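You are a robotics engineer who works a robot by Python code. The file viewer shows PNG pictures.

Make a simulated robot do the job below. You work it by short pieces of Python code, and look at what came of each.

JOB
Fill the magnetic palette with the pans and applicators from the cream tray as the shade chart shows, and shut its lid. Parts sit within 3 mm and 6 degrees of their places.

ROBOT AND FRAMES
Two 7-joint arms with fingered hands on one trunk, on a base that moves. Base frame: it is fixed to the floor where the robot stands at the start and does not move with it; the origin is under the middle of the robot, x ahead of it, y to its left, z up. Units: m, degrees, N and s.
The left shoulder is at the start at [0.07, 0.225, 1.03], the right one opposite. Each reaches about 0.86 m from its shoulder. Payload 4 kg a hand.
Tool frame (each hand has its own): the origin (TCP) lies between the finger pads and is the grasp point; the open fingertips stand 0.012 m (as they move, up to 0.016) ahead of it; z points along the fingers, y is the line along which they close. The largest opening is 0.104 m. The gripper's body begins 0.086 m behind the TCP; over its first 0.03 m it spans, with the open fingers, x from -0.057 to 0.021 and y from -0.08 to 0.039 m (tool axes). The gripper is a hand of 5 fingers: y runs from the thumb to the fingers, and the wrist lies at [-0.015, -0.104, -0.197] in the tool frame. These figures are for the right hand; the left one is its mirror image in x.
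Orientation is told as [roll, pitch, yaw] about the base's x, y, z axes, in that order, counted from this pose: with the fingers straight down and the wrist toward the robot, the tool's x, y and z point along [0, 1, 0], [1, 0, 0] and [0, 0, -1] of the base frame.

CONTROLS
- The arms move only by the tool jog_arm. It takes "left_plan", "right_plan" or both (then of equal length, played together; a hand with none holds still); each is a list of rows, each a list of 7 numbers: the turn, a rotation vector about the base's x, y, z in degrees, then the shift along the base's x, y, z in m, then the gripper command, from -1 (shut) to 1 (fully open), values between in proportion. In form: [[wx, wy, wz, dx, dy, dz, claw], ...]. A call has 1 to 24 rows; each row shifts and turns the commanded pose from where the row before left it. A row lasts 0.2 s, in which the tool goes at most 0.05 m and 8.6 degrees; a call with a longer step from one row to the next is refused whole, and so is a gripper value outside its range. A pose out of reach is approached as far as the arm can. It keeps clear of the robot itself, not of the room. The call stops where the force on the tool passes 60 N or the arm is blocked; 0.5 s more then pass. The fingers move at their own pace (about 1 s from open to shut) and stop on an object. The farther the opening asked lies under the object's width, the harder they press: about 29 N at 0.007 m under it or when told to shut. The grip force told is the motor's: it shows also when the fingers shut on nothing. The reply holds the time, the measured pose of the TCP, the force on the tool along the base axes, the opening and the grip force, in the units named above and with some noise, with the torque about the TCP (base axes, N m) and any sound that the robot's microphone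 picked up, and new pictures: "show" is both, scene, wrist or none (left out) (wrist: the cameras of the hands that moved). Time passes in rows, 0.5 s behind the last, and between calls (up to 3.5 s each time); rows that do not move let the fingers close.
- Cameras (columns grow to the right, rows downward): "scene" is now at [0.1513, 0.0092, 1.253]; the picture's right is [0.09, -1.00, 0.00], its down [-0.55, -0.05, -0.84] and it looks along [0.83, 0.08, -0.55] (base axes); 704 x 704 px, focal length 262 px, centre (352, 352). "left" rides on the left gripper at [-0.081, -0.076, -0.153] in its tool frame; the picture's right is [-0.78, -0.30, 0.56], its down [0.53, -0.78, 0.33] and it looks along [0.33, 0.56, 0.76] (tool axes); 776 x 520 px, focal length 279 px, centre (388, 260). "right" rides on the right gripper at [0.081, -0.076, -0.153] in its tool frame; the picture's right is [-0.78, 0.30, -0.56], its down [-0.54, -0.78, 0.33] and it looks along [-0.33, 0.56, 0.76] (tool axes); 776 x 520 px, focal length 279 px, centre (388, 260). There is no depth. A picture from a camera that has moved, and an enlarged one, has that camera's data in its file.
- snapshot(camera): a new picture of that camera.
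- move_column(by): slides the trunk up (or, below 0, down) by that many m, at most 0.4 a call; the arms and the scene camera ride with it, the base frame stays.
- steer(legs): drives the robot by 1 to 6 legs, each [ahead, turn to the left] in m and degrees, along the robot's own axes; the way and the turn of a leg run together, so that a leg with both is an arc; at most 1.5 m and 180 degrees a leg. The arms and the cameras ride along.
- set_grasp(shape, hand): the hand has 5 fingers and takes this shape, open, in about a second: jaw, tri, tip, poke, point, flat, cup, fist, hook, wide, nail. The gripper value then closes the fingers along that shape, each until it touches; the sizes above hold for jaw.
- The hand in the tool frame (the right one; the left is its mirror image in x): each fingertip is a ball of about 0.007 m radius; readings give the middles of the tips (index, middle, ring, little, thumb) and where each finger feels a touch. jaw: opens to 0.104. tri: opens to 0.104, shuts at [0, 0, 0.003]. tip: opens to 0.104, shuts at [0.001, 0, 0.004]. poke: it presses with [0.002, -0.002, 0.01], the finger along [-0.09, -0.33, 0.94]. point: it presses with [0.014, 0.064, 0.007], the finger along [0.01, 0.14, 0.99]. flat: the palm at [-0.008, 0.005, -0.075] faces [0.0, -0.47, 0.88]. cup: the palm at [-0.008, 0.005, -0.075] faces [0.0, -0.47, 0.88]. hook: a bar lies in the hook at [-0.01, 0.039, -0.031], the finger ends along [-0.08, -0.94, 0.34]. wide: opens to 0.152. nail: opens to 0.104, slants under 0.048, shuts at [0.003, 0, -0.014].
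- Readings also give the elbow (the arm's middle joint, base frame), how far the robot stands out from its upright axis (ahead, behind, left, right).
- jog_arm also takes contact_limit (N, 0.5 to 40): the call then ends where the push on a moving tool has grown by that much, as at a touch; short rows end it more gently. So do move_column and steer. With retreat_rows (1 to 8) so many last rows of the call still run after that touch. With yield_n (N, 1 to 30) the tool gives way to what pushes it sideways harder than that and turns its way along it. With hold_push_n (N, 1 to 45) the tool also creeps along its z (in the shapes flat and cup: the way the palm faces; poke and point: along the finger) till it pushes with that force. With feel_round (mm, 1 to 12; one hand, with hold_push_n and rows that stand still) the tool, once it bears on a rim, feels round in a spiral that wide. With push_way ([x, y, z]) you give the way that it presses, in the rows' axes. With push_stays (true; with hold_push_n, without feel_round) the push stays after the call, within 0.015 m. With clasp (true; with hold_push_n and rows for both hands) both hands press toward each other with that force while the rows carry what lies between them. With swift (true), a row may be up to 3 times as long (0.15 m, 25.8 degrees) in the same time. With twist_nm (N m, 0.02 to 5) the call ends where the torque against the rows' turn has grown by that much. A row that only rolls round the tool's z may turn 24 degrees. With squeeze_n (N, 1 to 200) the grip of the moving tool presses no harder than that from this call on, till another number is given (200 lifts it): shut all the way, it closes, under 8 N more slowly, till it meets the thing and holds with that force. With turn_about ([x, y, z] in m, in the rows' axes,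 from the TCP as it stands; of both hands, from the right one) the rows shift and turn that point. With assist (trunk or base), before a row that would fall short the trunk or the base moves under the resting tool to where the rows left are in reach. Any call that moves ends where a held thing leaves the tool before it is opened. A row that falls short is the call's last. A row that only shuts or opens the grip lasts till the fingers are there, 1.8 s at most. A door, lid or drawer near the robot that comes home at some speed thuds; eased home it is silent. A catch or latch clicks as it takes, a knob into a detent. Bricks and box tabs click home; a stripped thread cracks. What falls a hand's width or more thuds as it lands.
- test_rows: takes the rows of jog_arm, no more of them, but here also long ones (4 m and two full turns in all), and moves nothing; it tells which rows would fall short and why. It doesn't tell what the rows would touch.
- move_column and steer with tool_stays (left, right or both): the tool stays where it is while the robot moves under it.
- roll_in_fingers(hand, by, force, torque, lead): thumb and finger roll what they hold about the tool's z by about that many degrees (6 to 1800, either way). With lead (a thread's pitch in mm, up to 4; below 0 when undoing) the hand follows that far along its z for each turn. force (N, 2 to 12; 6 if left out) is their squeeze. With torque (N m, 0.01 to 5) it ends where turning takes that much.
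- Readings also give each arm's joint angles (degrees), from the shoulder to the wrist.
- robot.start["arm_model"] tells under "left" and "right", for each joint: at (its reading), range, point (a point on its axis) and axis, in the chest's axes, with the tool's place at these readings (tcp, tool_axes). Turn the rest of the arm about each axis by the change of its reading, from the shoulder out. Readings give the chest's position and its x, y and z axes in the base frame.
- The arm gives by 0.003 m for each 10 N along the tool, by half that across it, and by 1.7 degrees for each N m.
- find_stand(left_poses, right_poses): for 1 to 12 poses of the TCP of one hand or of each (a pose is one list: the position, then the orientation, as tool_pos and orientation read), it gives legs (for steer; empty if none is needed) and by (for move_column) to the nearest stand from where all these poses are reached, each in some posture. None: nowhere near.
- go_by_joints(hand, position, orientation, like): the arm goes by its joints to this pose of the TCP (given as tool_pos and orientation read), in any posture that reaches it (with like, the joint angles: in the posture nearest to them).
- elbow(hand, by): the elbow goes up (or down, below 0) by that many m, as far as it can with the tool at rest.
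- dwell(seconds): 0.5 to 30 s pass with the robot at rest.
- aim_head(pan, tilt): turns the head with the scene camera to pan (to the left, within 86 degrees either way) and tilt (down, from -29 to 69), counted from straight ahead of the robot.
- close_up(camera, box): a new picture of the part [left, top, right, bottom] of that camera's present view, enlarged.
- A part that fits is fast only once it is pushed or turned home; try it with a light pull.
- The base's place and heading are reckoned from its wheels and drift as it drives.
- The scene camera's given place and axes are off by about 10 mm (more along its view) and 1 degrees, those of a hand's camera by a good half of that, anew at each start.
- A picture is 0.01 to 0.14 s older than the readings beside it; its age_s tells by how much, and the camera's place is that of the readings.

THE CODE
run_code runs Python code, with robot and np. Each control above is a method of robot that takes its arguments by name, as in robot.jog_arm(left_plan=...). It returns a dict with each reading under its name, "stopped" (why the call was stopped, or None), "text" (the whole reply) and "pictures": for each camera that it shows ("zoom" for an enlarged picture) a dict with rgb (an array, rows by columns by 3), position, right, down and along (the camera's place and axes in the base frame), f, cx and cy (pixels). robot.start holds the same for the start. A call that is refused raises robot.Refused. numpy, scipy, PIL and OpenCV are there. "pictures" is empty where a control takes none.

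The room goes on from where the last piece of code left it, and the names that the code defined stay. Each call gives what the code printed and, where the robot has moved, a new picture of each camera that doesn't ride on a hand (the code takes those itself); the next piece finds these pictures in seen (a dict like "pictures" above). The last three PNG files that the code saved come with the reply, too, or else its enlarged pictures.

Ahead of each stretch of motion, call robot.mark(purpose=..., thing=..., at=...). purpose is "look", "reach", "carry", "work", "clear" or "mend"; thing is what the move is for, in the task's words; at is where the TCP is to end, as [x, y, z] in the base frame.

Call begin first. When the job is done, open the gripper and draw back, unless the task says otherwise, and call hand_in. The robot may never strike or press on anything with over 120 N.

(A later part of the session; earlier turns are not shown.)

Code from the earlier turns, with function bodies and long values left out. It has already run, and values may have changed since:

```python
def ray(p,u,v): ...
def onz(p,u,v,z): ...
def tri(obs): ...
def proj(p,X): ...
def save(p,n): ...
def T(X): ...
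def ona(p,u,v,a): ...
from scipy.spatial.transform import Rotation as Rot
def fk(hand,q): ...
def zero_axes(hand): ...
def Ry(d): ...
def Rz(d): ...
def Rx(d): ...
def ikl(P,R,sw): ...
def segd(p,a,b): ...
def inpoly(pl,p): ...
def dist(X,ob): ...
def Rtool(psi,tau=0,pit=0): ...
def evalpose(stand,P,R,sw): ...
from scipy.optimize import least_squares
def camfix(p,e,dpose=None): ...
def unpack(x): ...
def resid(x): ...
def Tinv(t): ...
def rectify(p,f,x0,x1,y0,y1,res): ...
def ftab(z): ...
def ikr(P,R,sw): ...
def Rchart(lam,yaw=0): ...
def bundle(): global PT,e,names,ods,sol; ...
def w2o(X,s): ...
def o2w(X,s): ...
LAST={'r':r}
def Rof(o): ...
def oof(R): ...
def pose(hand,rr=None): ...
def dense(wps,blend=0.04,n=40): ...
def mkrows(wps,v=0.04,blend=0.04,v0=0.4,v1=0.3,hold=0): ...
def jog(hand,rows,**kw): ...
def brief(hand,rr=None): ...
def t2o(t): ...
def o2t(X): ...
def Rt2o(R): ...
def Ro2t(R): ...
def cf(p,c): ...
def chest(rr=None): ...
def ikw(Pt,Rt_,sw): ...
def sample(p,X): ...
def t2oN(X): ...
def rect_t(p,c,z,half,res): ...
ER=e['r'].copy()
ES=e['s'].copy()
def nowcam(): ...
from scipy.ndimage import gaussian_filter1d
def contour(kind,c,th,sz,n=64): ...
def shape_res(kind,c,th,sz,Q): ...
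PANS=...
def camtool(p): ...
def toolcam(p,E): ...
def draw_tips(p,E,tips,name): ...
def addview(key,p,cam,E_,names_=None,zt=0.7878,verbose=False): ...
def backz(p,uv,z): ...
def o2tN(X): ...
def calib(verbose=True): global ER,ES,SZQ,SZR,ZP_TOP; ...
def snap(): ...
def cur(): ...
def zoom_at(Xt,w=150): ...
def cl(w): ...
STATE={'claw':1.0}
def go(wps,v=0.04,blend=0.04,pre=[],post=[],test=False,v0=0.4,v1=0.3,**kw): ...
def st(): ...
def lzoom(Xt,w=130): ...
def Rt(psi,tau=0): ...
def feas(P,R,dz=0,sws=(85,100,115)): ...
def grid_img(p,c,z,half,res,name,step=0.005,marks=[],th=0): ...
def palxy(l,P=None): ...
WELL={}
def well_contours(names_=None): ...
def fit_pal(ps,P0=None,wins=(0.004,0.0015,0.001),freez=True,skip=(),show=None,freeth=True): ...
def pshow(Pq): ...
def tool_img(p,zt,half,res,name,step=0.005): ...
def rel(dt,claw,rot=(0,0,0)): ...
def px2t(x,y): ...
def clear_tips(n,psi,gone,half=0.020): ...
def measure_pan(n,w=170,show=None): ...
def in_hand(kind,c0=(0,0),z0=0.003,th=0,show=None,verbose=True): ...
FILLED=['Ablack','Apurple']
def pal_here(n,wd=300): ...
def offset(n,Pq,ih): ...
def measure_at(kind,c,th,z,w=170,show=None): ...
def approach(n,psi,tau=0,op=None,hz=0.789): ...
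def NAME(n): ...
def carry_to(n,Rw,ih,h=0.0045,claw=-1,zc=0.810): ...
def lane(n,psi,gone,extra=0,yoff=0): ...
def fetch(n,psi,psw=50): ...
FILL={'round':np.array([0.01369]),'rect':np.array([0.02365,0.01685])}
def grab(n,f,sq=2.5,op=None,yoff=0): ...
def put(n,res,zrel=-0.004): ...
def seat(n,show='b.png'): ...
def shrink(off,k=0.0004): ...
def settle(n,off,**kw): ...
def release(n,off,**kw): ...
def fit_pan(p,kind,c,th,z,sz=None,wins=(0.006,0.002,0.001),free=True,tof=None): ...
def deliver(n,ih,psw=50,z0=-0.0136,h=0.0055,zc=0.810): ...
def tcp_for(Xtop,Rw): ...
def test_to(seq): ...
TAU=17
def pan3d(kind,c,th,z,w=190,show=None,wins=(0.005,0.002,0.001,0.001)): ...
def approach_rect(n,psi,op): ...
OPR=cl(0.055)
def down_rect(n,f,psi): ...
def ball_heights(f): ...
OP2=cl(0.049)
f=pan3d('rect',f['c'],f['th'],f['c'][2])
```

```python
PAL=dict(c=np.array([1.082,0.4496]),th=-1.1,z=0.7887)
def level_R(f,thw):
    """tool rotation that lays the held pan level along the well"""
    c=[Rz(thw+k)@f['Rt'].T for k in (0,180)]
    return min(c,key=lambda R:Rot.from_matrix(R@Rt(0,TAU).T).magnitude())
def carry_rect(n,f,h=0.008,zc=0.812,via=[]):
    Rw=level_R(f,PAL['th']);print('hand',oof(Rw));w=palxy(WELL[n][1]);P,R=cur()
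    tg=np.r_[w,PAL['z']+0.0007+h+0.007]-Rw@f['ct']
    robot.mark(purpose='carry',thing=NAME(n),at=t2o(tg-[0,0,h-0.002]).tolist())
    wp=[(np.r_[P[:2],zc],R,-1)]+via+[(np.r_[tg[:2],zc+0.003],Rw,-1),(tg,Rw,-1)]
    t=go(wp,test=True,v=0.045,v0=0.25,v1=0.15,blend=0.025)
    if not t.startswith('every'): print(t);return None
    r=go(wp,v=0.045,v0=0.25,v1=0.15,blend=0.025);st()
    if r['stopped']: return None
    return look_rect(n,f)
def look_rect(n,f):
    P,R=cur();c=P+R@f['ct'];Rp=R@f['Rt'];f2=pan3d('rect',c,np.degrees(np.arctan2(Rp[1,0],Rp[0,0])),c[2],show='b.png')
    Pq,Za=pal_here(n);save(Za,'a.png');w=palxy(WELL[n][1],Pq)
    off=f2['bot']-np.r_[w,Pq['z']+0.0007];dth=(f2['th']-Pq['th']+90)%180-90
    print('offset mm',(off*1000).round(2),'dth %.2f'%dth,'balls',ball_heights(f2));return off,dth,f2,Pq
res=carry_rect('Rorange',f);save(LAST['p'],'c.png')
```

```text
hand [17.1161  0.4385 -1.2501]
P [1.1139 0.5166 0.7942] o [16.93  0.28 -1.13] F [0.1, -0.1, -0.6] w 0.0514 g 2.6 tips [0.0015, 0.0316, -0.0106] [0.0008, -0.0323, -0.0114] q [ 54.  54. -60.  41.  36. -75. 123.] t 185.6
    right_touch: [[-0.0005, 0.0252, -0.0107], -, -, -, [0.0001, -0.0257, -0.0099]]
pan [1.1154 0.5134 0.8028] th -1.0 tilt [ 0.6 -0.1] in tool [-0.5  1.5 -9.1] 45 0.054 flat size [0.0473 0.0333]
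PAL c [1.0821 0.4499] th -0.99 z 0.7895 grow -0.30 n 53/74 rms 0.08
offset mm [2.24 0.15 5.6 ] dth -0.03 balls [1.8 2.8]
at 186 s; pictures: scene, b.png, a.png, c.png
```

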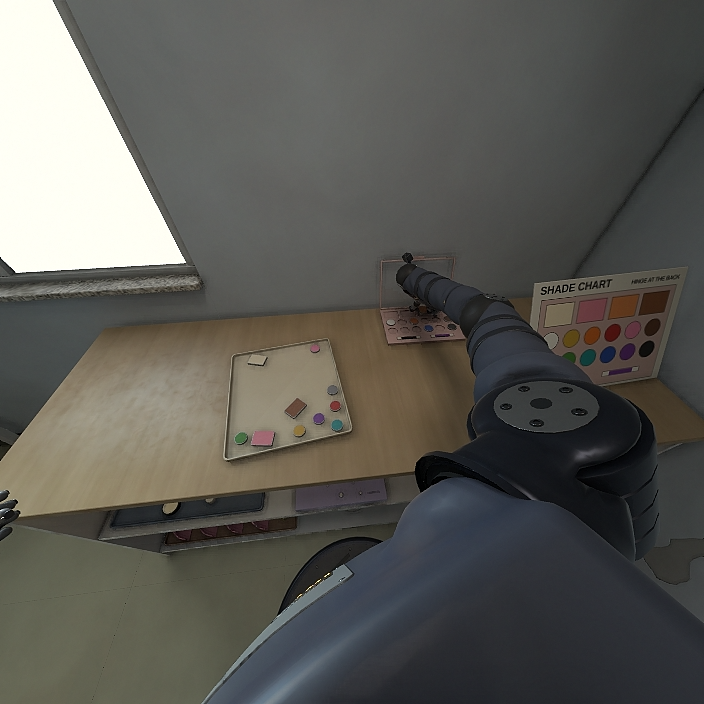

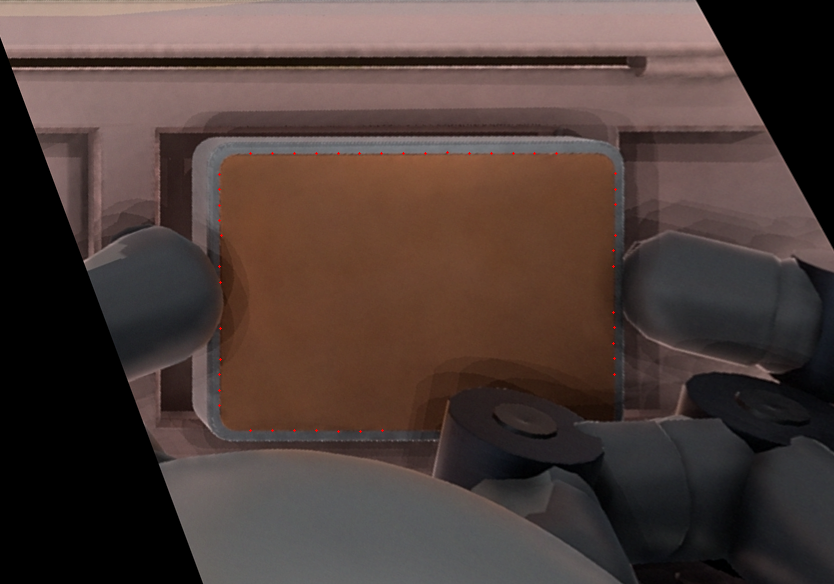

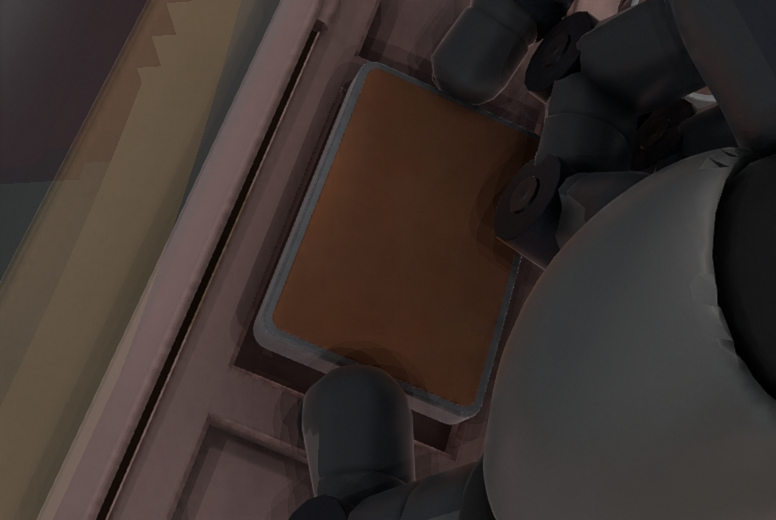

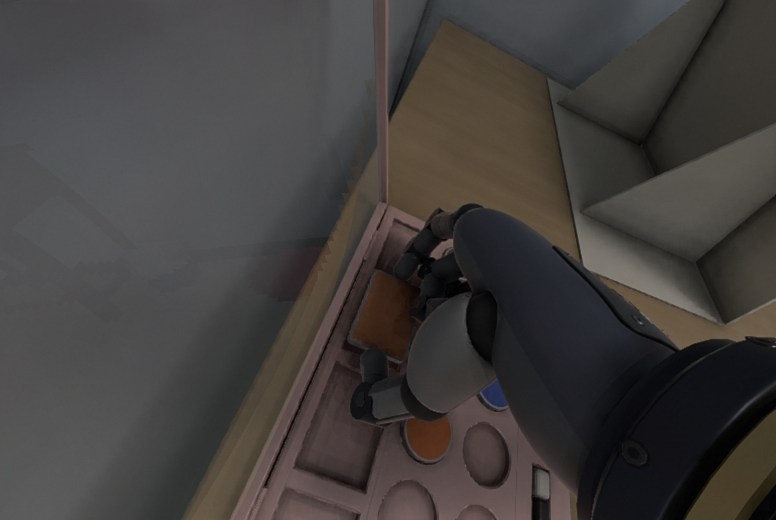

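```python
def pal_here(n,wd=300):
    w=palxy(WELL[n][1]);Za=zoom_at([*w,0.789],200);ps=[camfix(Za,ER)]
    pts=np.vstack([c[1] for c in well_contours([k for k in WELL if k not in FILLED])] or [np.zeros((1,2))]);uv=proj(camfix(LAST['p'],ER),t2oN(np.c_[palxy(pts),np.full(len(pts),0.789)]))
    for box in ([150,60,450,261],[150,240,450,441],[330,30,630,231],[250,319,550,520],[0,150,300,351]):
        m=(uv[:,0]>box[0])&(uv[:,0]<box[2])&(uv[:,1]>box[1])&(uv[:,1]<box[3])
        if m.sum()>15: ps.append(camfix(robot.close_up(camera='right',box=box)['pictures']['zoom'],ER))
    Pq=fit_pal(ps,skip=FILLED);pshow(Pq);return Pq,Za
res=look_rect('Rorange',res[2])
Pq=res[3];Zq=robot.close_up(camera='right',box=[250,250,550,451])['pictures']['zoom']
grid_img(camfix(Zq,ER),palxy(WELL['Rorange'][1],Pq),Pq['z'],(0.06,0.035),0.00012,'a.png',step=0,marks=[Pq['Q']],th=Pq['th']);
```

```text
pan [1.0231 0.5635 0.9619] th -1.1 tilt [-0. -0.] in tool [  91.8  -92.6 -146.9] 21 0.000 flat size [0.0501 0.0353]
PAL c [1.0824 0.4495] th -0.98 z 0.7891 grow -0.02 n 154/192 rms 0.13
offset mm [-90.45  50.48 165.1 ] dth -0.09 balls [-157.3 -156.4]
at 186 s; pictures: b.png, a.png
```

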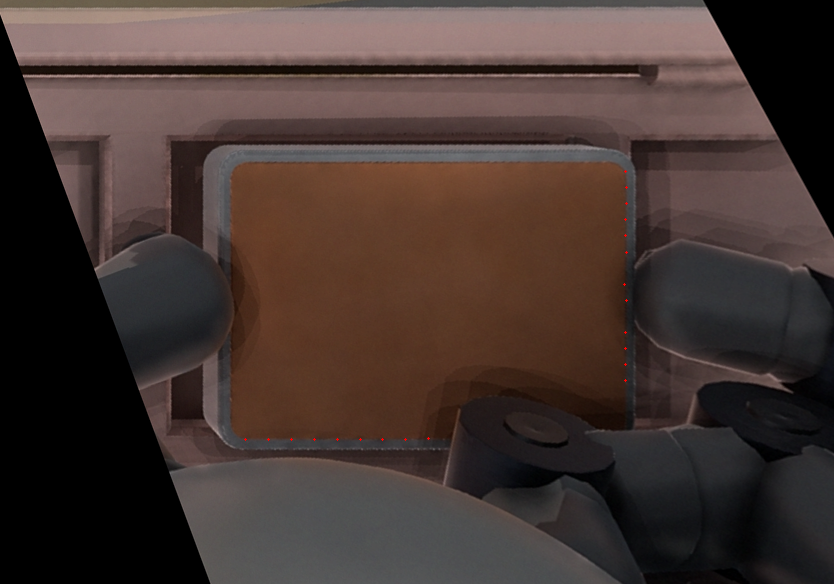

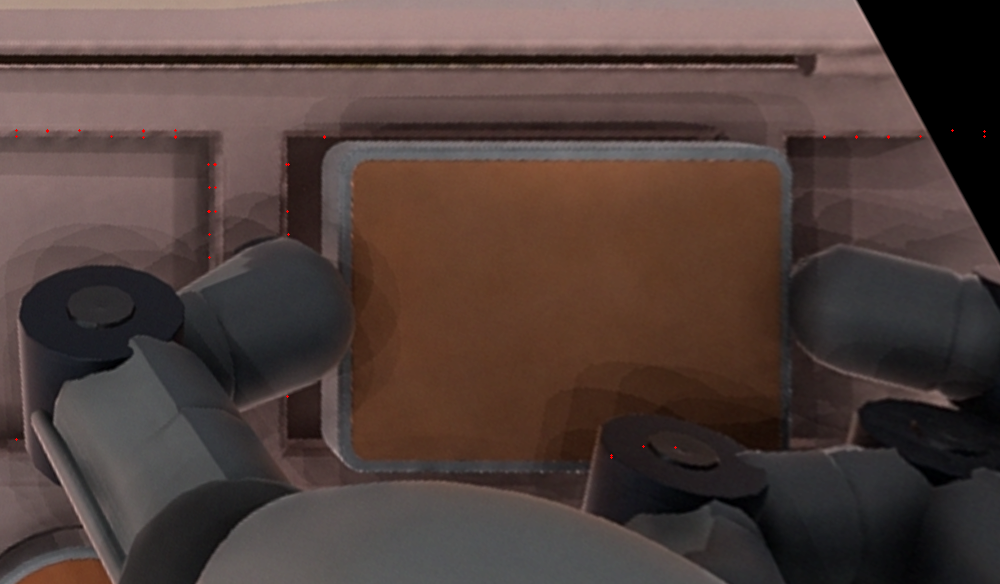

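```python
def zoom_avg(Xt,w,k=3):
    Zs=[zoom_at(Xt,w) for i in range(k)];Z=dict(Zs[-1]);Z['rgb']=np.mean([z_['rgb'] for z_ in Zs],0).round().astype(np.uint8);return Z
def pan3d(kind,c,th,z,w=190,show=None,wins=(0.004,0.0015,0.001,0.001),zs=0.004):
    snap();Z=zoom_avg([c[0],c[1],z],w);pc=camfix(Z,ER)
    f=fit_pan(pc,kind,c,th,z,sz=FILL[kind],wins=wins[:2],free=False)
    if f is not None: f=fit_pan(pc,kind,f['c'],f['th'],z,sz=FILL[kind],wins=wins[1:])
    if f is None: save(Z,show or 'a.png');print('no fit');return None
    uv=f['Quv'];o=o2t(pc['position']);D=o2tN(backz(pc,uv,z))-o
    def ff(x):
        Rr=Rot.from_rotvec([x[3],x[4],0]).as_matrix();n=Rr[:,2];X=o+D*(((x[:3]-o)@n)/(D@n))[:,None];L=(X-x[:3])@Rr
        return np.r_[shape_res(kind,np.zeros(2),x[5],FILL[kind],L[:,:2])*1000,x[3]*1.0,x[4]*1.0,(x[2]-z)/zs*0.1]
    so=least_squares(ff,[*f['c'],0,0,f['th']],loss='soft_l1',f_scale=0.1,x_scale=[1e-3]*3+[0.02,0.02,1]);x=so.x
    if kind=='round': x[5]=0
    P,R=camtool(Z);P=o2t(P);R=Ro2t(R);Rp=Rot.from_rotvec([x[3],x[4],0]).as_matrix()
    out=dict(c=x[:3],c3=x[:3],th=x[5],tilt=np.degrees(x[3:5]),n=f['n'],rms=float(np.sqrt(np.mean(so.fun[:-3]**2))),ct=R.T@(x[:3]-P),Rt=R.T@Rp@Rz(x[5]),bot=x[:3]-Rp[:,2]*0.007)
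    print('pan',x[:3],'th %.1f'%x[5],'tilt',out['tilt'].round(1),'in tool',(out['ct']*1000).round(1),f['n'],'%.3f'%out['rms'],'flat size',f['sz']*2)
    if show: grid_img(pc,f['c'],z,(0.05,0.035),0.00012,show,step=0,marks=[f['Q']],th=f['th'])
    return out
print(cur()[0])
res=look_rect('Rorange',f)
print(cur()[0])
```

```text
[1.1139 0.5166 0.7942]
pan [1.1155 0.5134 0.8026] th -1.0 tilt [ 0.5 -0.2] in tool [-0.6  1.6 -9. ] 49 0.061 flat size [0.0473 0.0333]
PAL c [1.0824 0.4495] th -1.00 z 0.7892 grow -0.02 n 151/192 rms 0.12
offset mm [1.96 0.46 5.79] dth -0.02 balls [1.9 2.9]
[1.1139 0.5166 0.7942]
at 186 s; pictures: b.png, a.png
```

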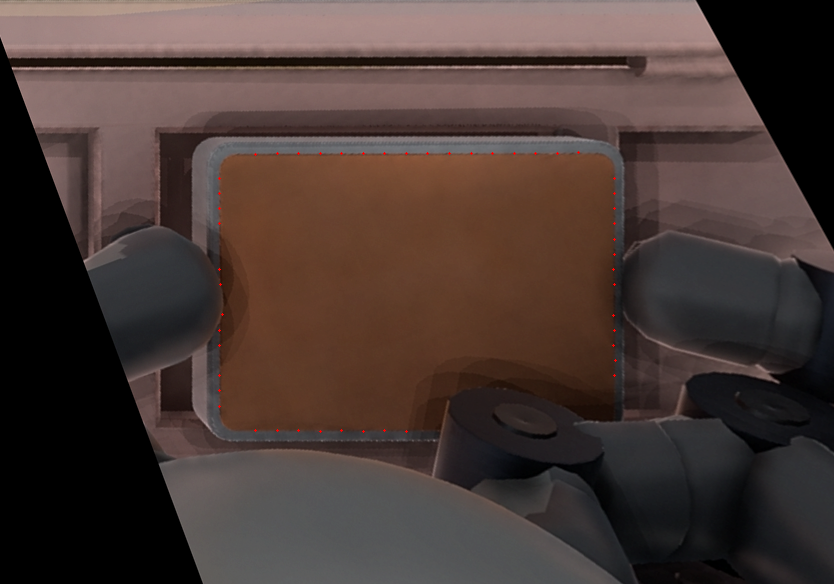

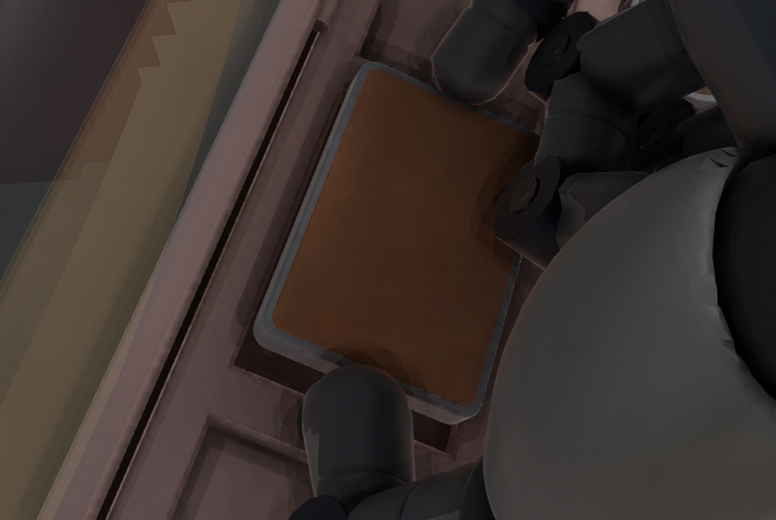

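```python
def put_rect(n,res,h=0.003):
    off,dth,f2,Pq=res
    if f2['n']<30 or f2['rms']>0.12 or np.linalg.norm(off[:2])>0.005 or abs(dth)>4 or not 0.001<off[2]<0.012: print('check');return False,res
    if np.linalg.norm(off[:2])>0.0008 or abs(dth)>0.5 or off[2]-h>0.002:
        o=shrink(off);dz=min(0,h-off[2]);P,R=cur();rot=np.array([0,0,-dth]);c=R@f2['ct'];o[:2]+=(Rz(-dth)@c-c)[:2]
        r=jog('right',[rel([-o[0],-o[1],dz*0.4],-1,rot),rel([0,0,dz*0.6],-1)],contact_limit=2.5);st()
        res=look_rect(n,f2);off,dth,f2,Pq=res
        if np.linalg.norm(off[:2])>0.0012 or abs(dth)>0.9 or f2['n']<30: print('still off');return False,res
    o=shrink(off,0.0003);dz=min(0,h-off[2])
    r=jog('right',[rel([-o[0],-o[1],dz],-1),rel([0,0,0],-1),rel([0,0,0],-1),rel([0,0,0],OPR)]);STATE['claw']=OPR;st()
    return seat_rect(n),res
def seat_rect(n):
    snap();Pq,Za=pal_here(n);w=palxy(WELL[n][1],Pq);f=pan3d('rect',w,Pq['th'],Pq['z']+0.0042,show='b.png');save(Za,'a.png')
    if f is None: return False
    d=(f['c']-np.r_[w,Pq['z']+0.0007])*1000;print('SEAT',n,d.round(2),'dth %.2f'%(f['th']-Pq['th']))
    ok=np.linalg.norm(d[:2])<1.6 and 2<d[2]<4.8 and np.abs(f['tilt']).max()<2
    if ok: FILLED.append(n);PANS[n]['gone']=True
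    return ok
ok,res=put_rect('Rorange',res);print(ok)
```

```text
P [1.1119 0.5155 0.7909] o [16.93  0.13 -1.21] F [0.0, -0.2, 0.4] w 0.0514 g 2.2 tips [0.0015, 0.0316, -0.0106] [0.0008, -0.0323, -0.0114] q [ 54.  54. -60.  40.  36. -75. 124.] t 186.3
    right_touch: [[-0.0005, 0.0251, -0.0109], -, -, -, [0.0004, -0.0249, -0.0096]]
pan [1.1134 0.5123 0.7994] th -1.1 tilt [ 0.5 -0.2] in tool [-0.6  1.5 -9.1] 49 0.064 flat size [0.0474 0.0334]
PAL c [1.0823 0.4494] th -1.06 z 0.7887 grow -0.02 n 186/231 rms 0.11
offset mm [-0.09 -0.53  3.02] dth -0.02 balls [1.8 2.7]
P [1.1119 0.5157 0.7907] o [16.94  0.14 -1.21] F [0.5, 1.3, 0.8] w 0.0539 g 0.1 tips [0.0008, 0.0333, -0.0099] [-0.0001, -0.0349, -0.0104] q [ 54.  54. -60.  40.  36. -75. 124.] t 187.6
PAL c [1.082  0.4491] th -1.06 z 0.7891 grow -0.02 n 168/200 rms 0.11
pan [1.1124 0.5128 0.7953] th -0.9 tilt [-0.  -0.6] in tool [-1.4  0.5 -5.3] 41 0.060 flat size [0.0482 0.034 ]
SEAT Rorange [-0.83  0.29  5.58] dth 0.12
False
at 188 s; pictures: scene, b.png, a.png
```

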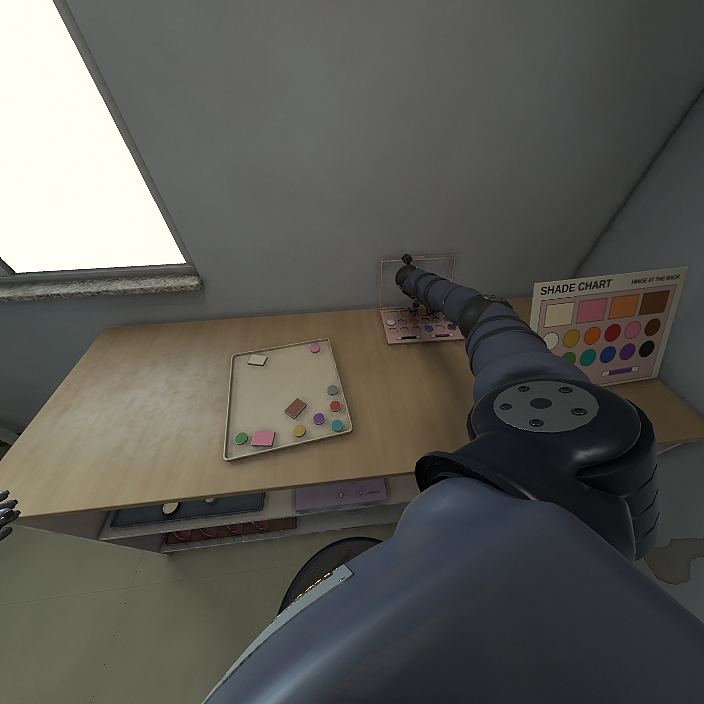

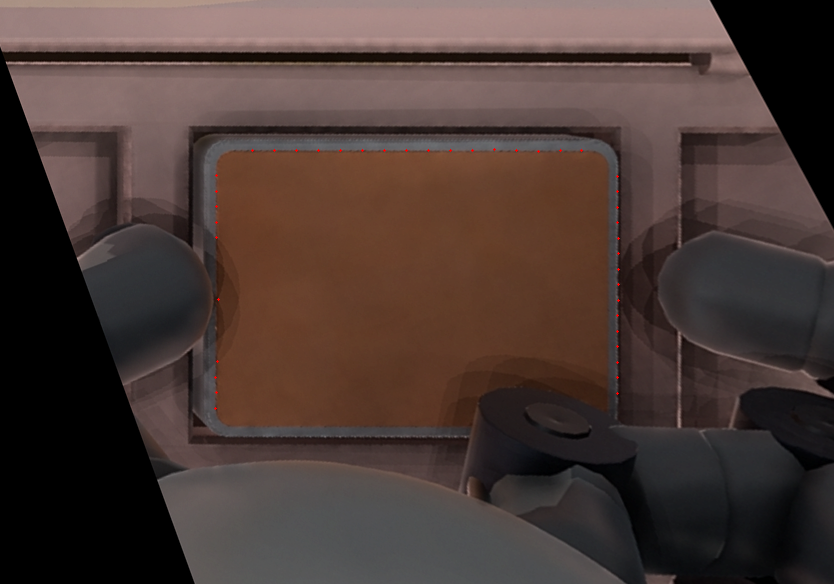

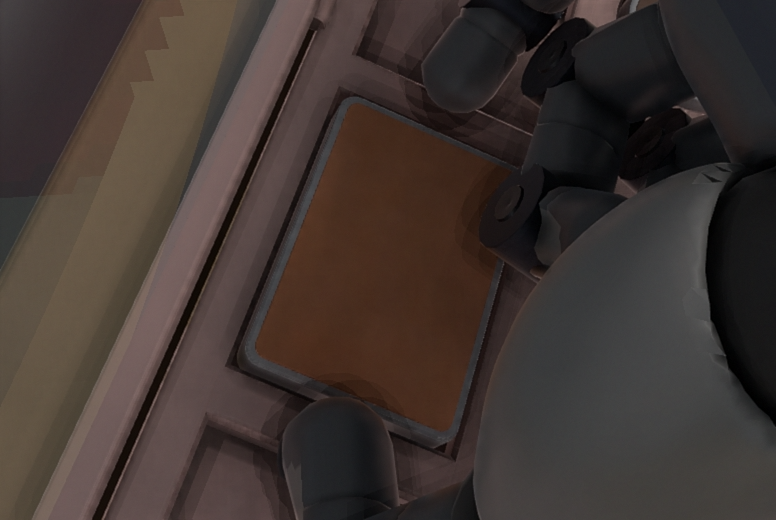

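```python
def fit_pan(p,kind,c,th,z,sz=None,wins=(0.006,0.002,0.001),free=True,tof=None):
    tof=tof or t2oN
    c=np.array(c[:2],float);sz=np.array(sz if sz is not None else FILL[kind])
    for win in wins:
        P,N=contour(kind,c,th,sz);s=np.arange(-win-0.0015,win+0.0005,0.00005)
        X=P[:,None,:]+N[:,None,:]*s[None,:,None];X=np.dstack([X,np.full(X.shape[:2],z)])
        I=sample(p,tof(X));ok=~np.isnan(I).any((1,2));I=np.nan_to_num(I)
        Xi=np.dstack([(c+(P-c)*0.6)[:,None,:],np.full((len(P),1),z)]);ci=np.nanmedian(sample(p,tof(Xi))[:,0],0)
        sat=(ci.max()-ci.min())/ci.max()
        J=I
        if sat>0.16:
            u=ci/ci.sum()-1/3;u/=np.linalg.norm(u);J=((I-I.mean(2,keepdims=True))@u)[...,None]
            G=np.maximum(0,-gaussian_filter1d(J[...,0],3,axis=1,order=1));lim=0.25
        else: G=np.linalg.norm(gaussian_filter1d(I,3,axis=1,order=1),axis=2);lim=0.5
        Q=[]
        for i in range(len(P)):
            g=G[i];a=I[i,:6].mean(0);k=a.sum()/ci.sum()
            if not ok[i] or not 0.5<k<1.9 or np.linalg.norm(a/k-ci)>5+0.1*np.linalg.norm(ci): continue
            pk=[j for j in range(6,len(s)-6) if g[j]>=g[j-1] and g[j]>g[j+1] and g[j]>max((0.6 if sat>0.16 else 0.4)*g.max(),lim)]
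            if pk: Q.append(P[i]+N[i]*s[pk[0]])
        Q=np.array(Q)
        if len(Q)<12: return None
        def f(x): return np.r_[shape_res(kind,x[:2],x[2],sz*(x[3] if free else 1),Q)*1000,(x[3]-1)*10,(x[2]-th)*1e-3]
        x=least_squares(f,[*c,th,1],loss='soft_l1',f_scale=0.2,x_scale=[1e-3,1e-3,1,0.05]).x
        x=least_squares(f,x,loss='cauchy',f_scale=0.15,x_scale=[1e-3,1e-3,1,0.05]).x
        rs=f(x)[:-2];c=x[:2];th=x[2];sz=sz*(x[3] if free else 1)
    inl=np.abs(rs)<0.3
    return dict(c=np.r_[c,z],th=th,sz=sz,n=int(inl.sum()),rms=float(np.sqrt(np.mean(rs[inl]**2))),Q=Q[inl],uv=proj(p,tof(np.r_[c,z])),Quv=proj(p,tof(np.c_[Q[inl],np.full(inl.sum(),z)])))
print(seat_rect('Rorange'))
```

```text
PAL c [1.082  0.4491] th -1.06 z 0.7891 grow -0.02 n 168/192 rms 0.11
pan [1.1133 0.5124 0.7918] th -1.0 tilt [-0.1 -0.3] in tool [-2.8  1.4 -2.1] 59 0.026 flat size [0.047  0.0331]
SEAT Rorange [ 0.09 -0.12  2.05] dth 0.07
True
at 188 s; pictures: b.png, a.png
```

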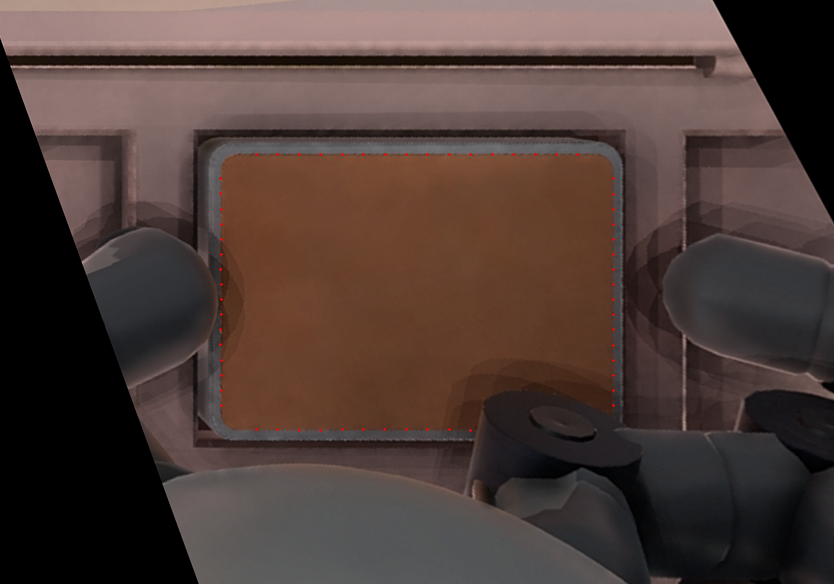

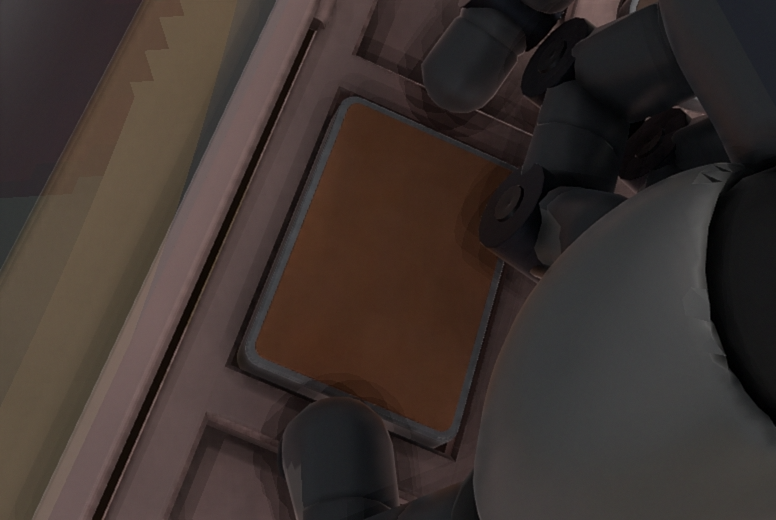

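```python
GP=np.array([0.0,0.001,-0.0092])
def approach_rect(n,psi,op):
    d=PANS[n];Rw=Rt(psi,TAU);tg=tcp_for([*d['c'][:2],0.7887+0.014],Rw);P,R=cur()
    robot.mark(purpose='reach',thing=NAME(n),at=t2o(tg-[0,0,0.014]).tolist())
    wp=[(np.r_[P[:2],0.822],R,STATE['claw']),(np.r_[tg[:2],0.822],Rw,op),(tg,Rw,op)]
    t=go(wp,test=True,v=0.045,v0=0.25,v1=0.2)
    if not t.startswith('every'): print(t);return None
    r=go(wp,v=0.045,v0=0.25,v1=0.2);st()
    return pan3d('rect',d['c'],d['th'],ZP_TOP,show='b.png',wins=(0.006,0.002,0.001,0.001))
f=approach_rect('Rbrown',48.5,OPR);save(LAST['p'],'a.png')
if f:
  for n in ('green','Rpink','Rcream','yellow'):
    u,v=proj(camfix(LAST['p'],ER),t2o(PANS[n]['c']))
    if 30<u<746 and 30<v<490: print(n,u,v);pan3d(PANS[n]['kind'],PANS[n]['c'],PANS[n]['th'],ZP_TOP,wins=(0.006,0.002,0.001,0.001))
```

```text
P [0.6678 0.174  0.7944] o [16.96  0.27 48.29] F [0.9, -0.2, -0.3] w 0.0541 g 0.1 tips [0.0008, 0.0333, -0.0099] [0.0008, -0.0354, -0.0095] q [  56.   31.  -88.  111.   27. -113.  155.] t 191.4
pan [0.6729 0.1735 0.7888] th 49.0 tilt [0.2 0.1] in tool [-5.5  3.   4.1] 60 0.022 flat size [0.0474 0.0334]
Rcream 131.41088119890713 133.55728294621736
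pan [0.5505 0.3529 0.7881] th -15.3 tilt [-0.3  0.1] in tool [195.9  55.5  66. ] 64 0.044 flat size [0.0471 0.0332]
yellow 439.88727558737855 415.1891499911124
pan [0.6845 0.1086 0.7891] th 0.0 tilt [ 0.1 -0.3] in tool [-55.1 -37.7 -11.1] 28 0.002 flat size [0.0275]
at 191 s; pictures: scene, b.png, a.png
```

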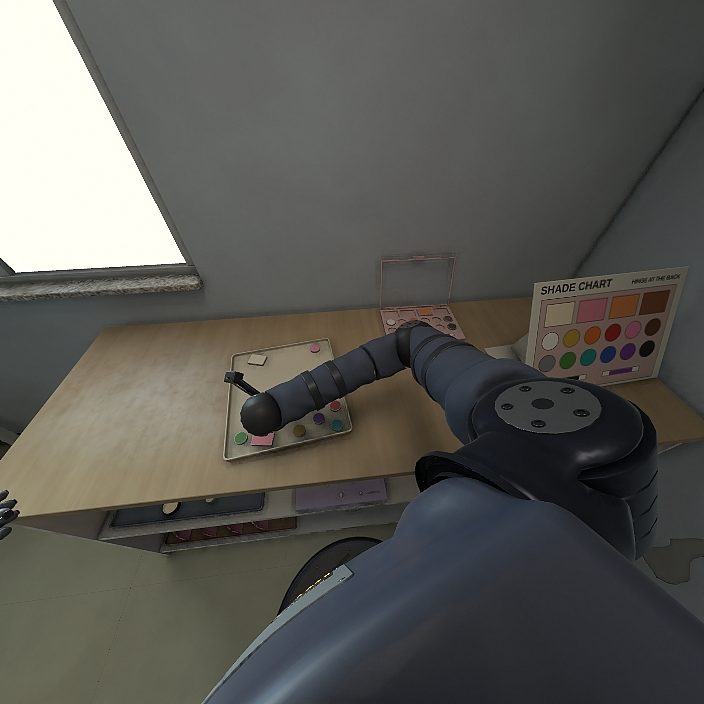

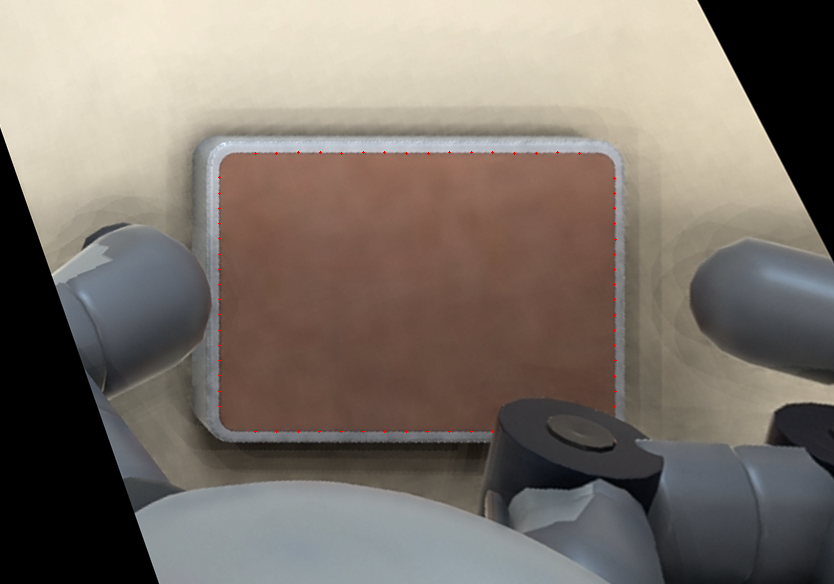

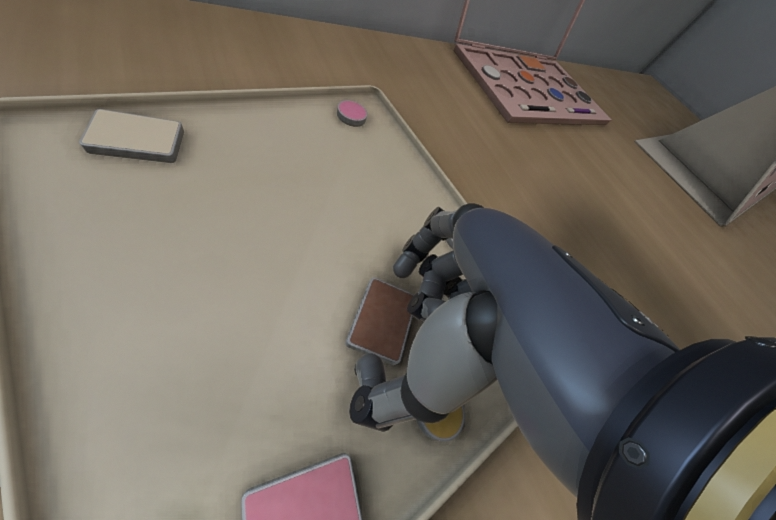

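```python
def grab_rect(n,f,psi):
    P,R=cur();Rw=Rt(psi,TAU);d=tcp_for(f['c'],Rw)-P;rot=np.degrees(Rot.from_matrix(Rw@R.T).as_rotvec())
    rows=[rel([d[0],d[1],0],OPR,rot),rel([0,0,d[2]*0.4],OPR)]+[rel([0,0,0],OPR)]*4+[rel([0,0,0],-1)]*4
    r=jog('right',rows,hold_push_n=4.5,push_way=[0,0,-1],squeeze_n=2.5);STATE['claw']=-1;st()
    f=pan3d('rect',f['c'],f['th'],f['c'][2],show='b.png');print(ball_heights(f));return f
f=grab_rect('Rbrown',f,f['th'])
```

```text
P [0.6709 0.1754 0.7784] o [17.35 -0.18 49.27] F [-0.4, 0.3, 3.0] w 0.0449 g 2.6 tips [0.0009, 0.0298, -0.0133] [0.0014, -0.0314, -0.0142] q [  54.   31.  -89.  110.   24. -111.  155.] t 193.8
    right_touch: [[0.0007, 0.0253, -0.0128], -, -, -, [0.0, -0.0251, -0.0121]]
pan [0.6739 0.1755 0.7892] th 49.2 tilt [0.2 0. ] in tool [  1.    2.  -10.9] 54 0.044 flat size [0.0475 0.0335]
[2.3 3.2]
at 194 s; pictures: scene, b.png
```

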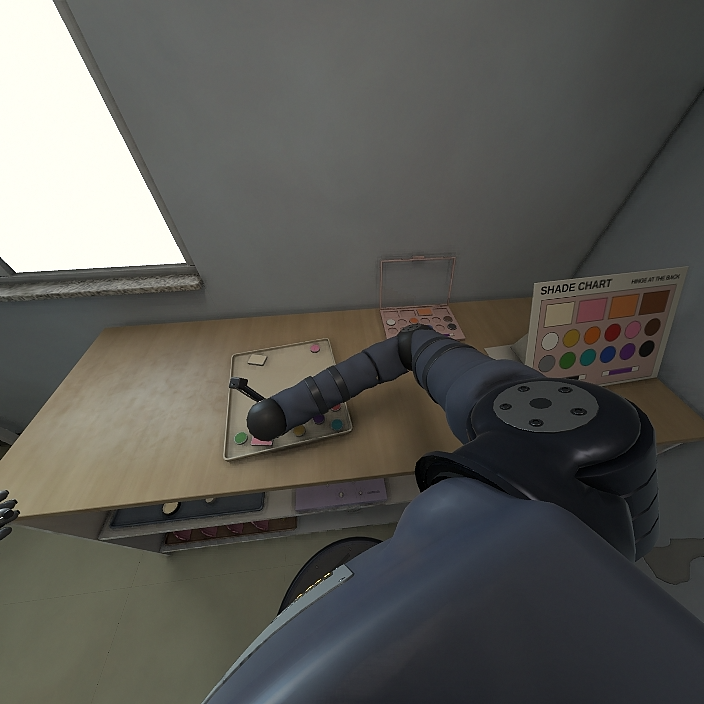

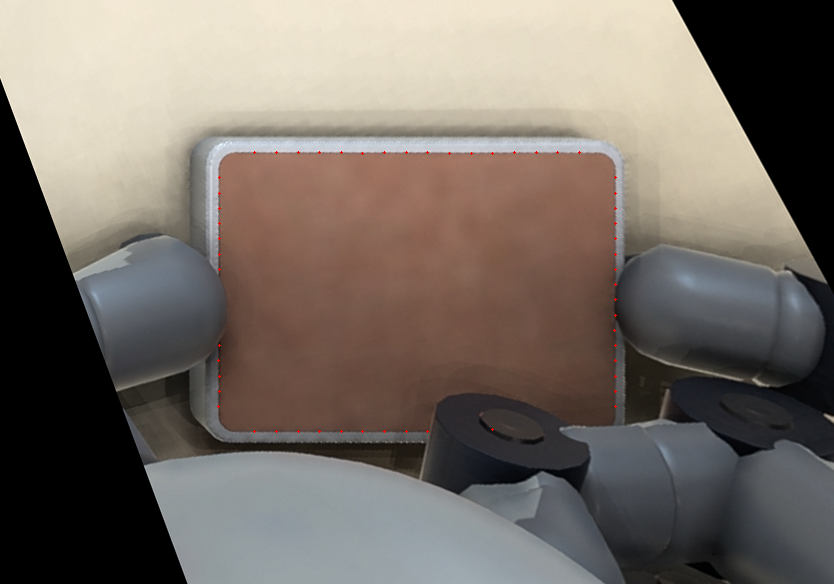

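```python
r=jog('right',[rel([0,0,-0.001],-1),rel([0,0,-0.001],-1),rel([0,0,0],-1)],squeeze_n=2);st()
f=pan3d('rect',f['c'],f['th'],f['c'][2],show='b.png');print(ball_heights(f))
```

```text
P [0.6706 0.1752 0.7778] o [17.43 -0.14 49.28] F [0.7, -0.2, 5.7] w 0.0454 g 2.0 tips [0.0016, 0.0311, -0.014] [0.0011, -0.0309, -0.0152] q [  54.   31.  -89.  110.   24. -111.  155.] t 194.5
    right_touch: [[0.0014, 0.0258, -0.0147], -, -, -, [-0.0006, -0.0247, -0.0108]]
pan [0.6738 0.1755 0.7891] th 49.2 tilt [ 0.1 -0.1] in tool [  1.2   2.4 -11.4] 53 0.030 flat size [0.0474 0.0334]
[2.6 3.6]
at 195 s; pictures: scene, b.png
```

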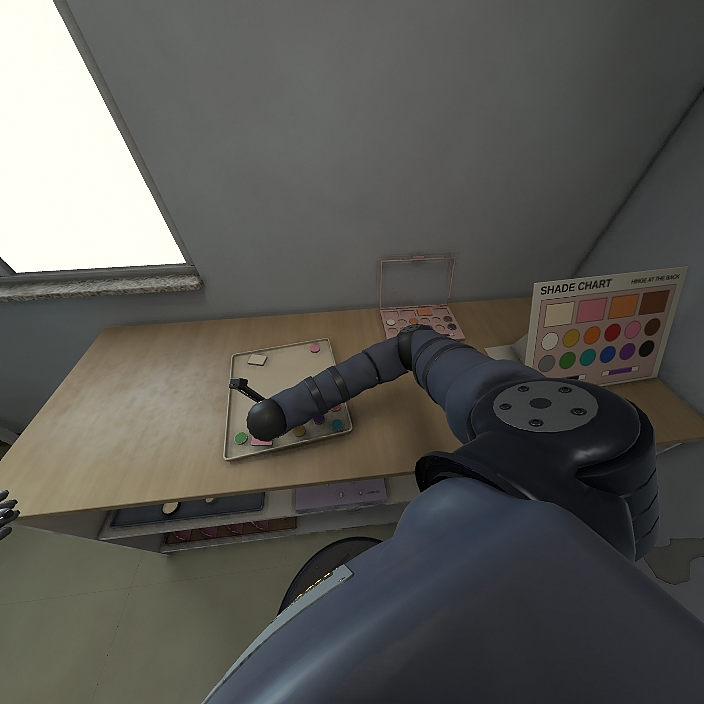

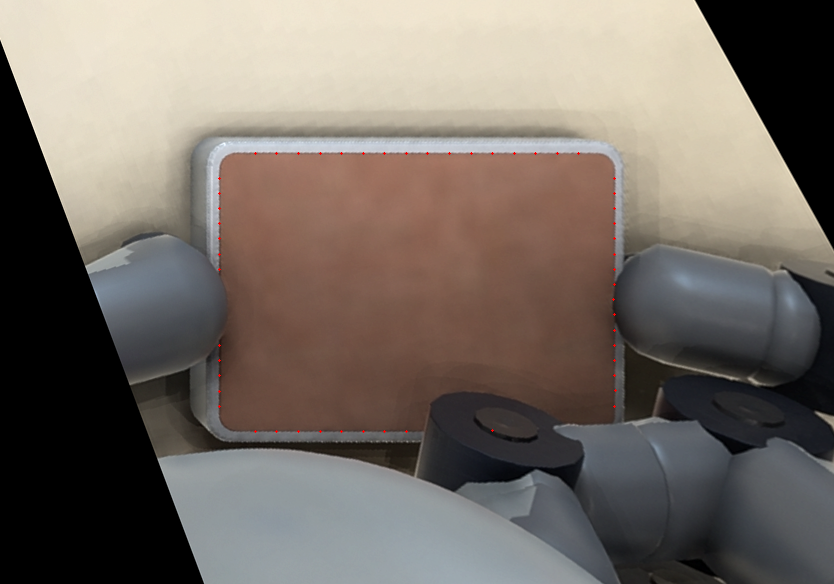

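```python
FILL['rect']=np.array([0.0236,0.01662])
f=pan3d('rect',f['c'],f['th'],f['c'][2])
res=carry_rect('Rbrown',f,h=0.010)
```

```text
pan [0.6736 0.1754 0.7897] th 49.2 tilt [ 0.  -0.1] in tool [  1.5   2.1 -12. ] 54 0.049 flat size [0.0474 0.0334]
hand [17.4689 -0.0824 -0.9872]
STOPPED stopped in row 11 (right hand): the held thing left the tool; the commanded pose is now the measured one
P [0.9454 0.3631 0.8101] o [16.99  0.07 21.76] F [-0.1, -0.3, 0.4] w 0.0363 g 0.1 tips [0.0028, 0.0229, -0.0141] [0.0023, -0.0247, -0.0151] q [ 52.  69. -76. 102.  36. -91. 147.] t 197.1
at 197 s; pictures: scene, 601_zoom.png, 602_zoom.png, 603_zoom.png
```

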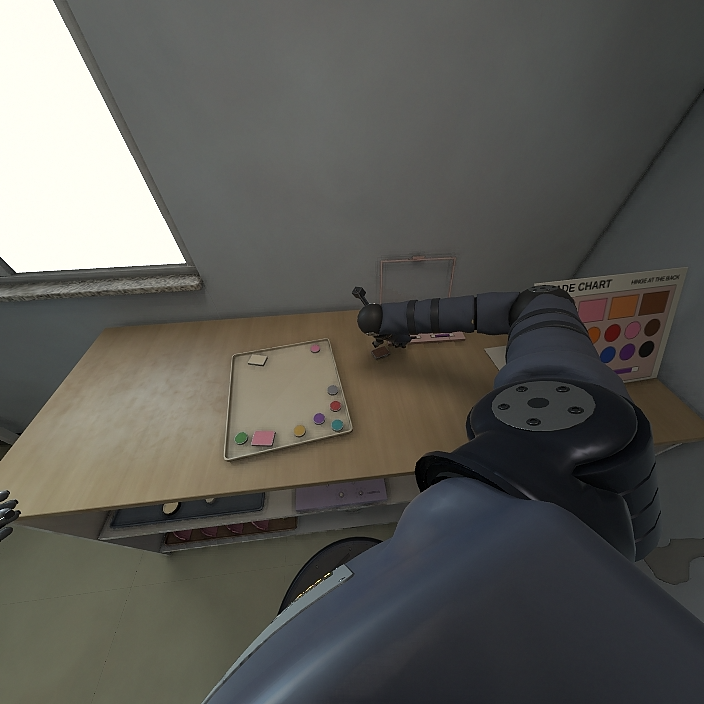

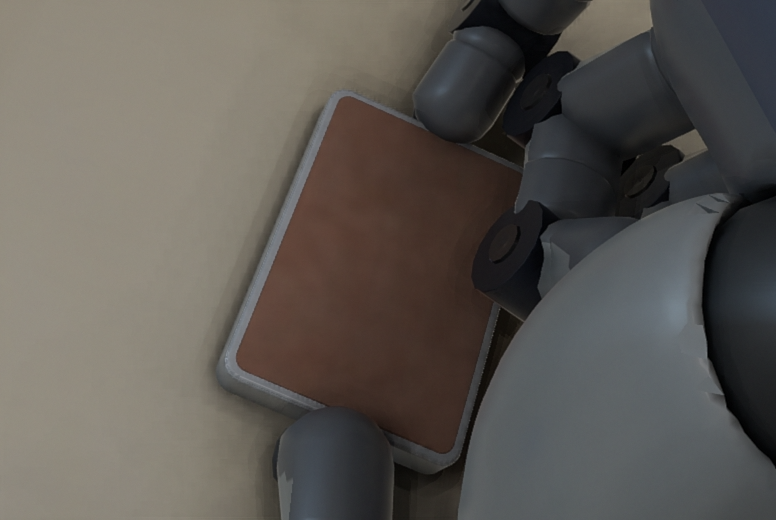

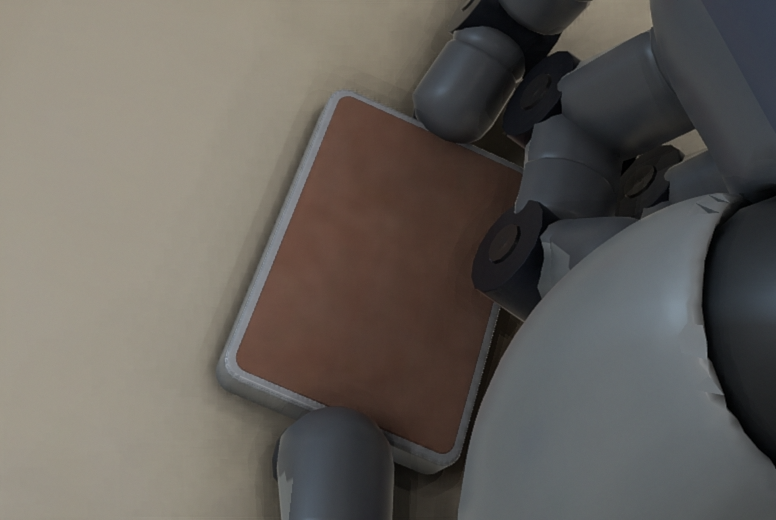

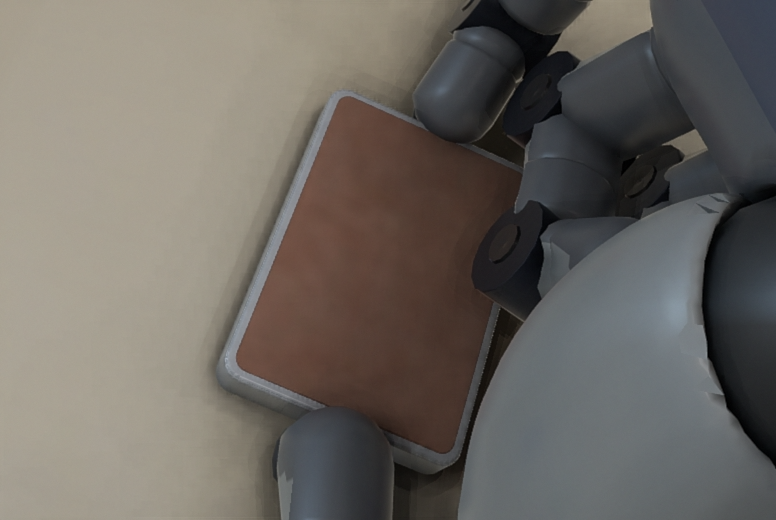

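```python
snap();save(LAST['p'],'a.png')
Zs=robot.close_up(camera='scene',box=[345,320,415,390])['pictures']['zoom'];save(Zs,'b.png')
c0=o2t(onz(camfix(seen['scene'],ES),380,352,0.785));print(c0)
grid_img(camfix(LAST['p'],ER),c0,0.785,(0.06,0.05),0.00015,'c.png');
```

```text
[0.9229 0.3428 0.785 ]
at 198 s; pictures: a.png, b.png, c.png
```

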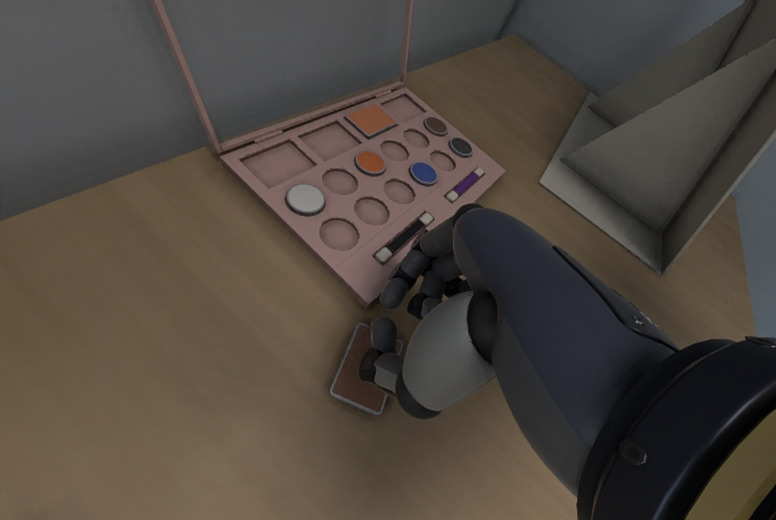

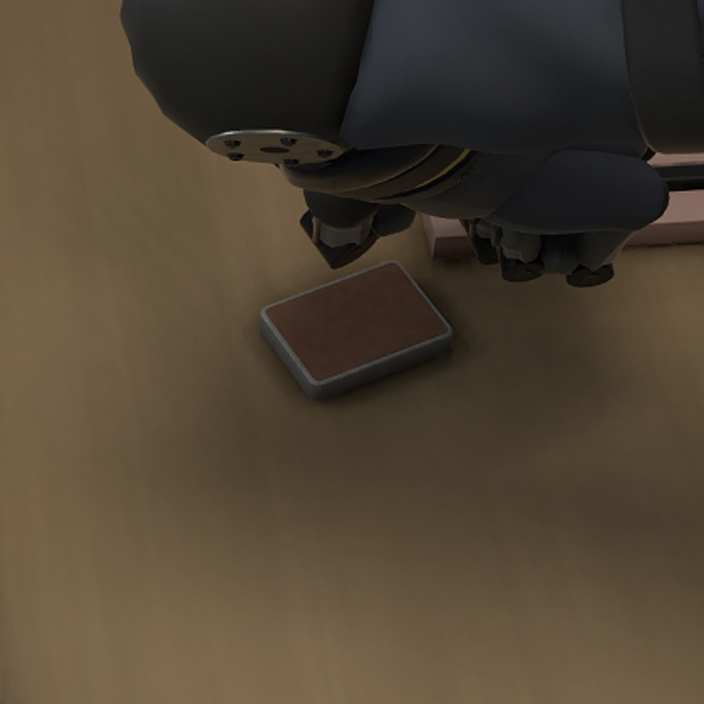

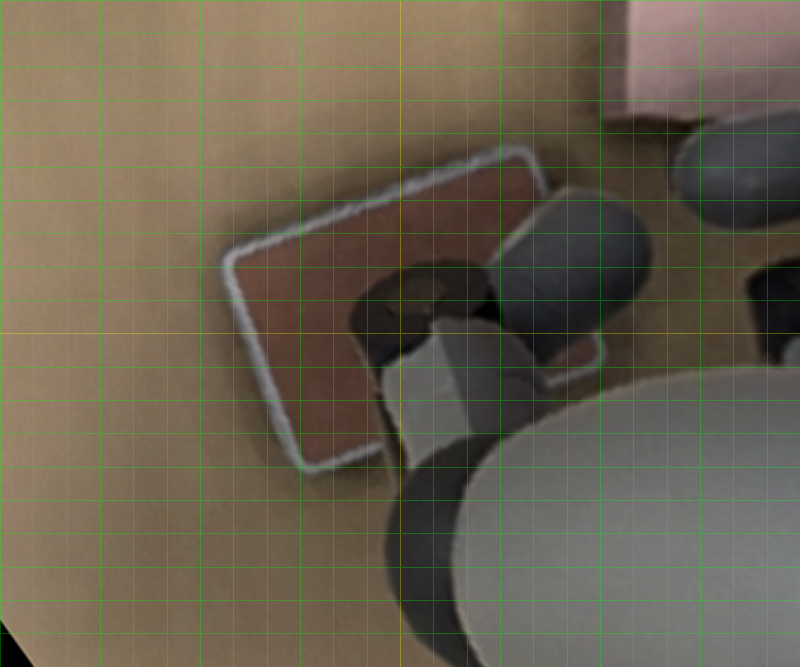

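```python
TP=10
PANS['Rbrown'].update(c=np.array([0.925,0.346,0.7857]),th=20)
Rw=Rt(20,TP);tg=tcp_for([0.925,0.346,0.7857+0.016],Rw)
robot.mark(purpose='mend',thing='brown square pan lying on the table',at=t2o(tg-[0,0,0.016]).tolist())
STATE['claw']=cl(0.04)
r=go([(tg+[0,0,0.006],Rw,OPR),(tg,Rw,OPR)],v=0.02,blend=0.005,post=[rel([0,0,0],OPR)]);st()
f=pan3d('rect',PANS['Rbrown']['c'],20,0.7857,show='b.png',wins=(0.005,0.002,0.001,0.001));save(LAST['p'],'a.png')
```

```text
P [0.9226 0.3482 0.7927] o [10.04 -0.2  20.1 ] F [-0.7, 1.3, -0.3] w 0.0542 g 0.0 tips [0.0004, 0.0347, -0.0091] [0.0006, -0.0354, -0.0098] q [ 53.  62. -76.  97.  40. -97. 144.] t 199.6
pan [0.9249 0.3459 0.7849] th 20.2 tilt [ 0.3 -0.1] in tool [-4.3  1.3  7.2] 57 0.024 flat size [0.047  0.0331]
at 200 s; pictures: scene, b.png, a.png
```

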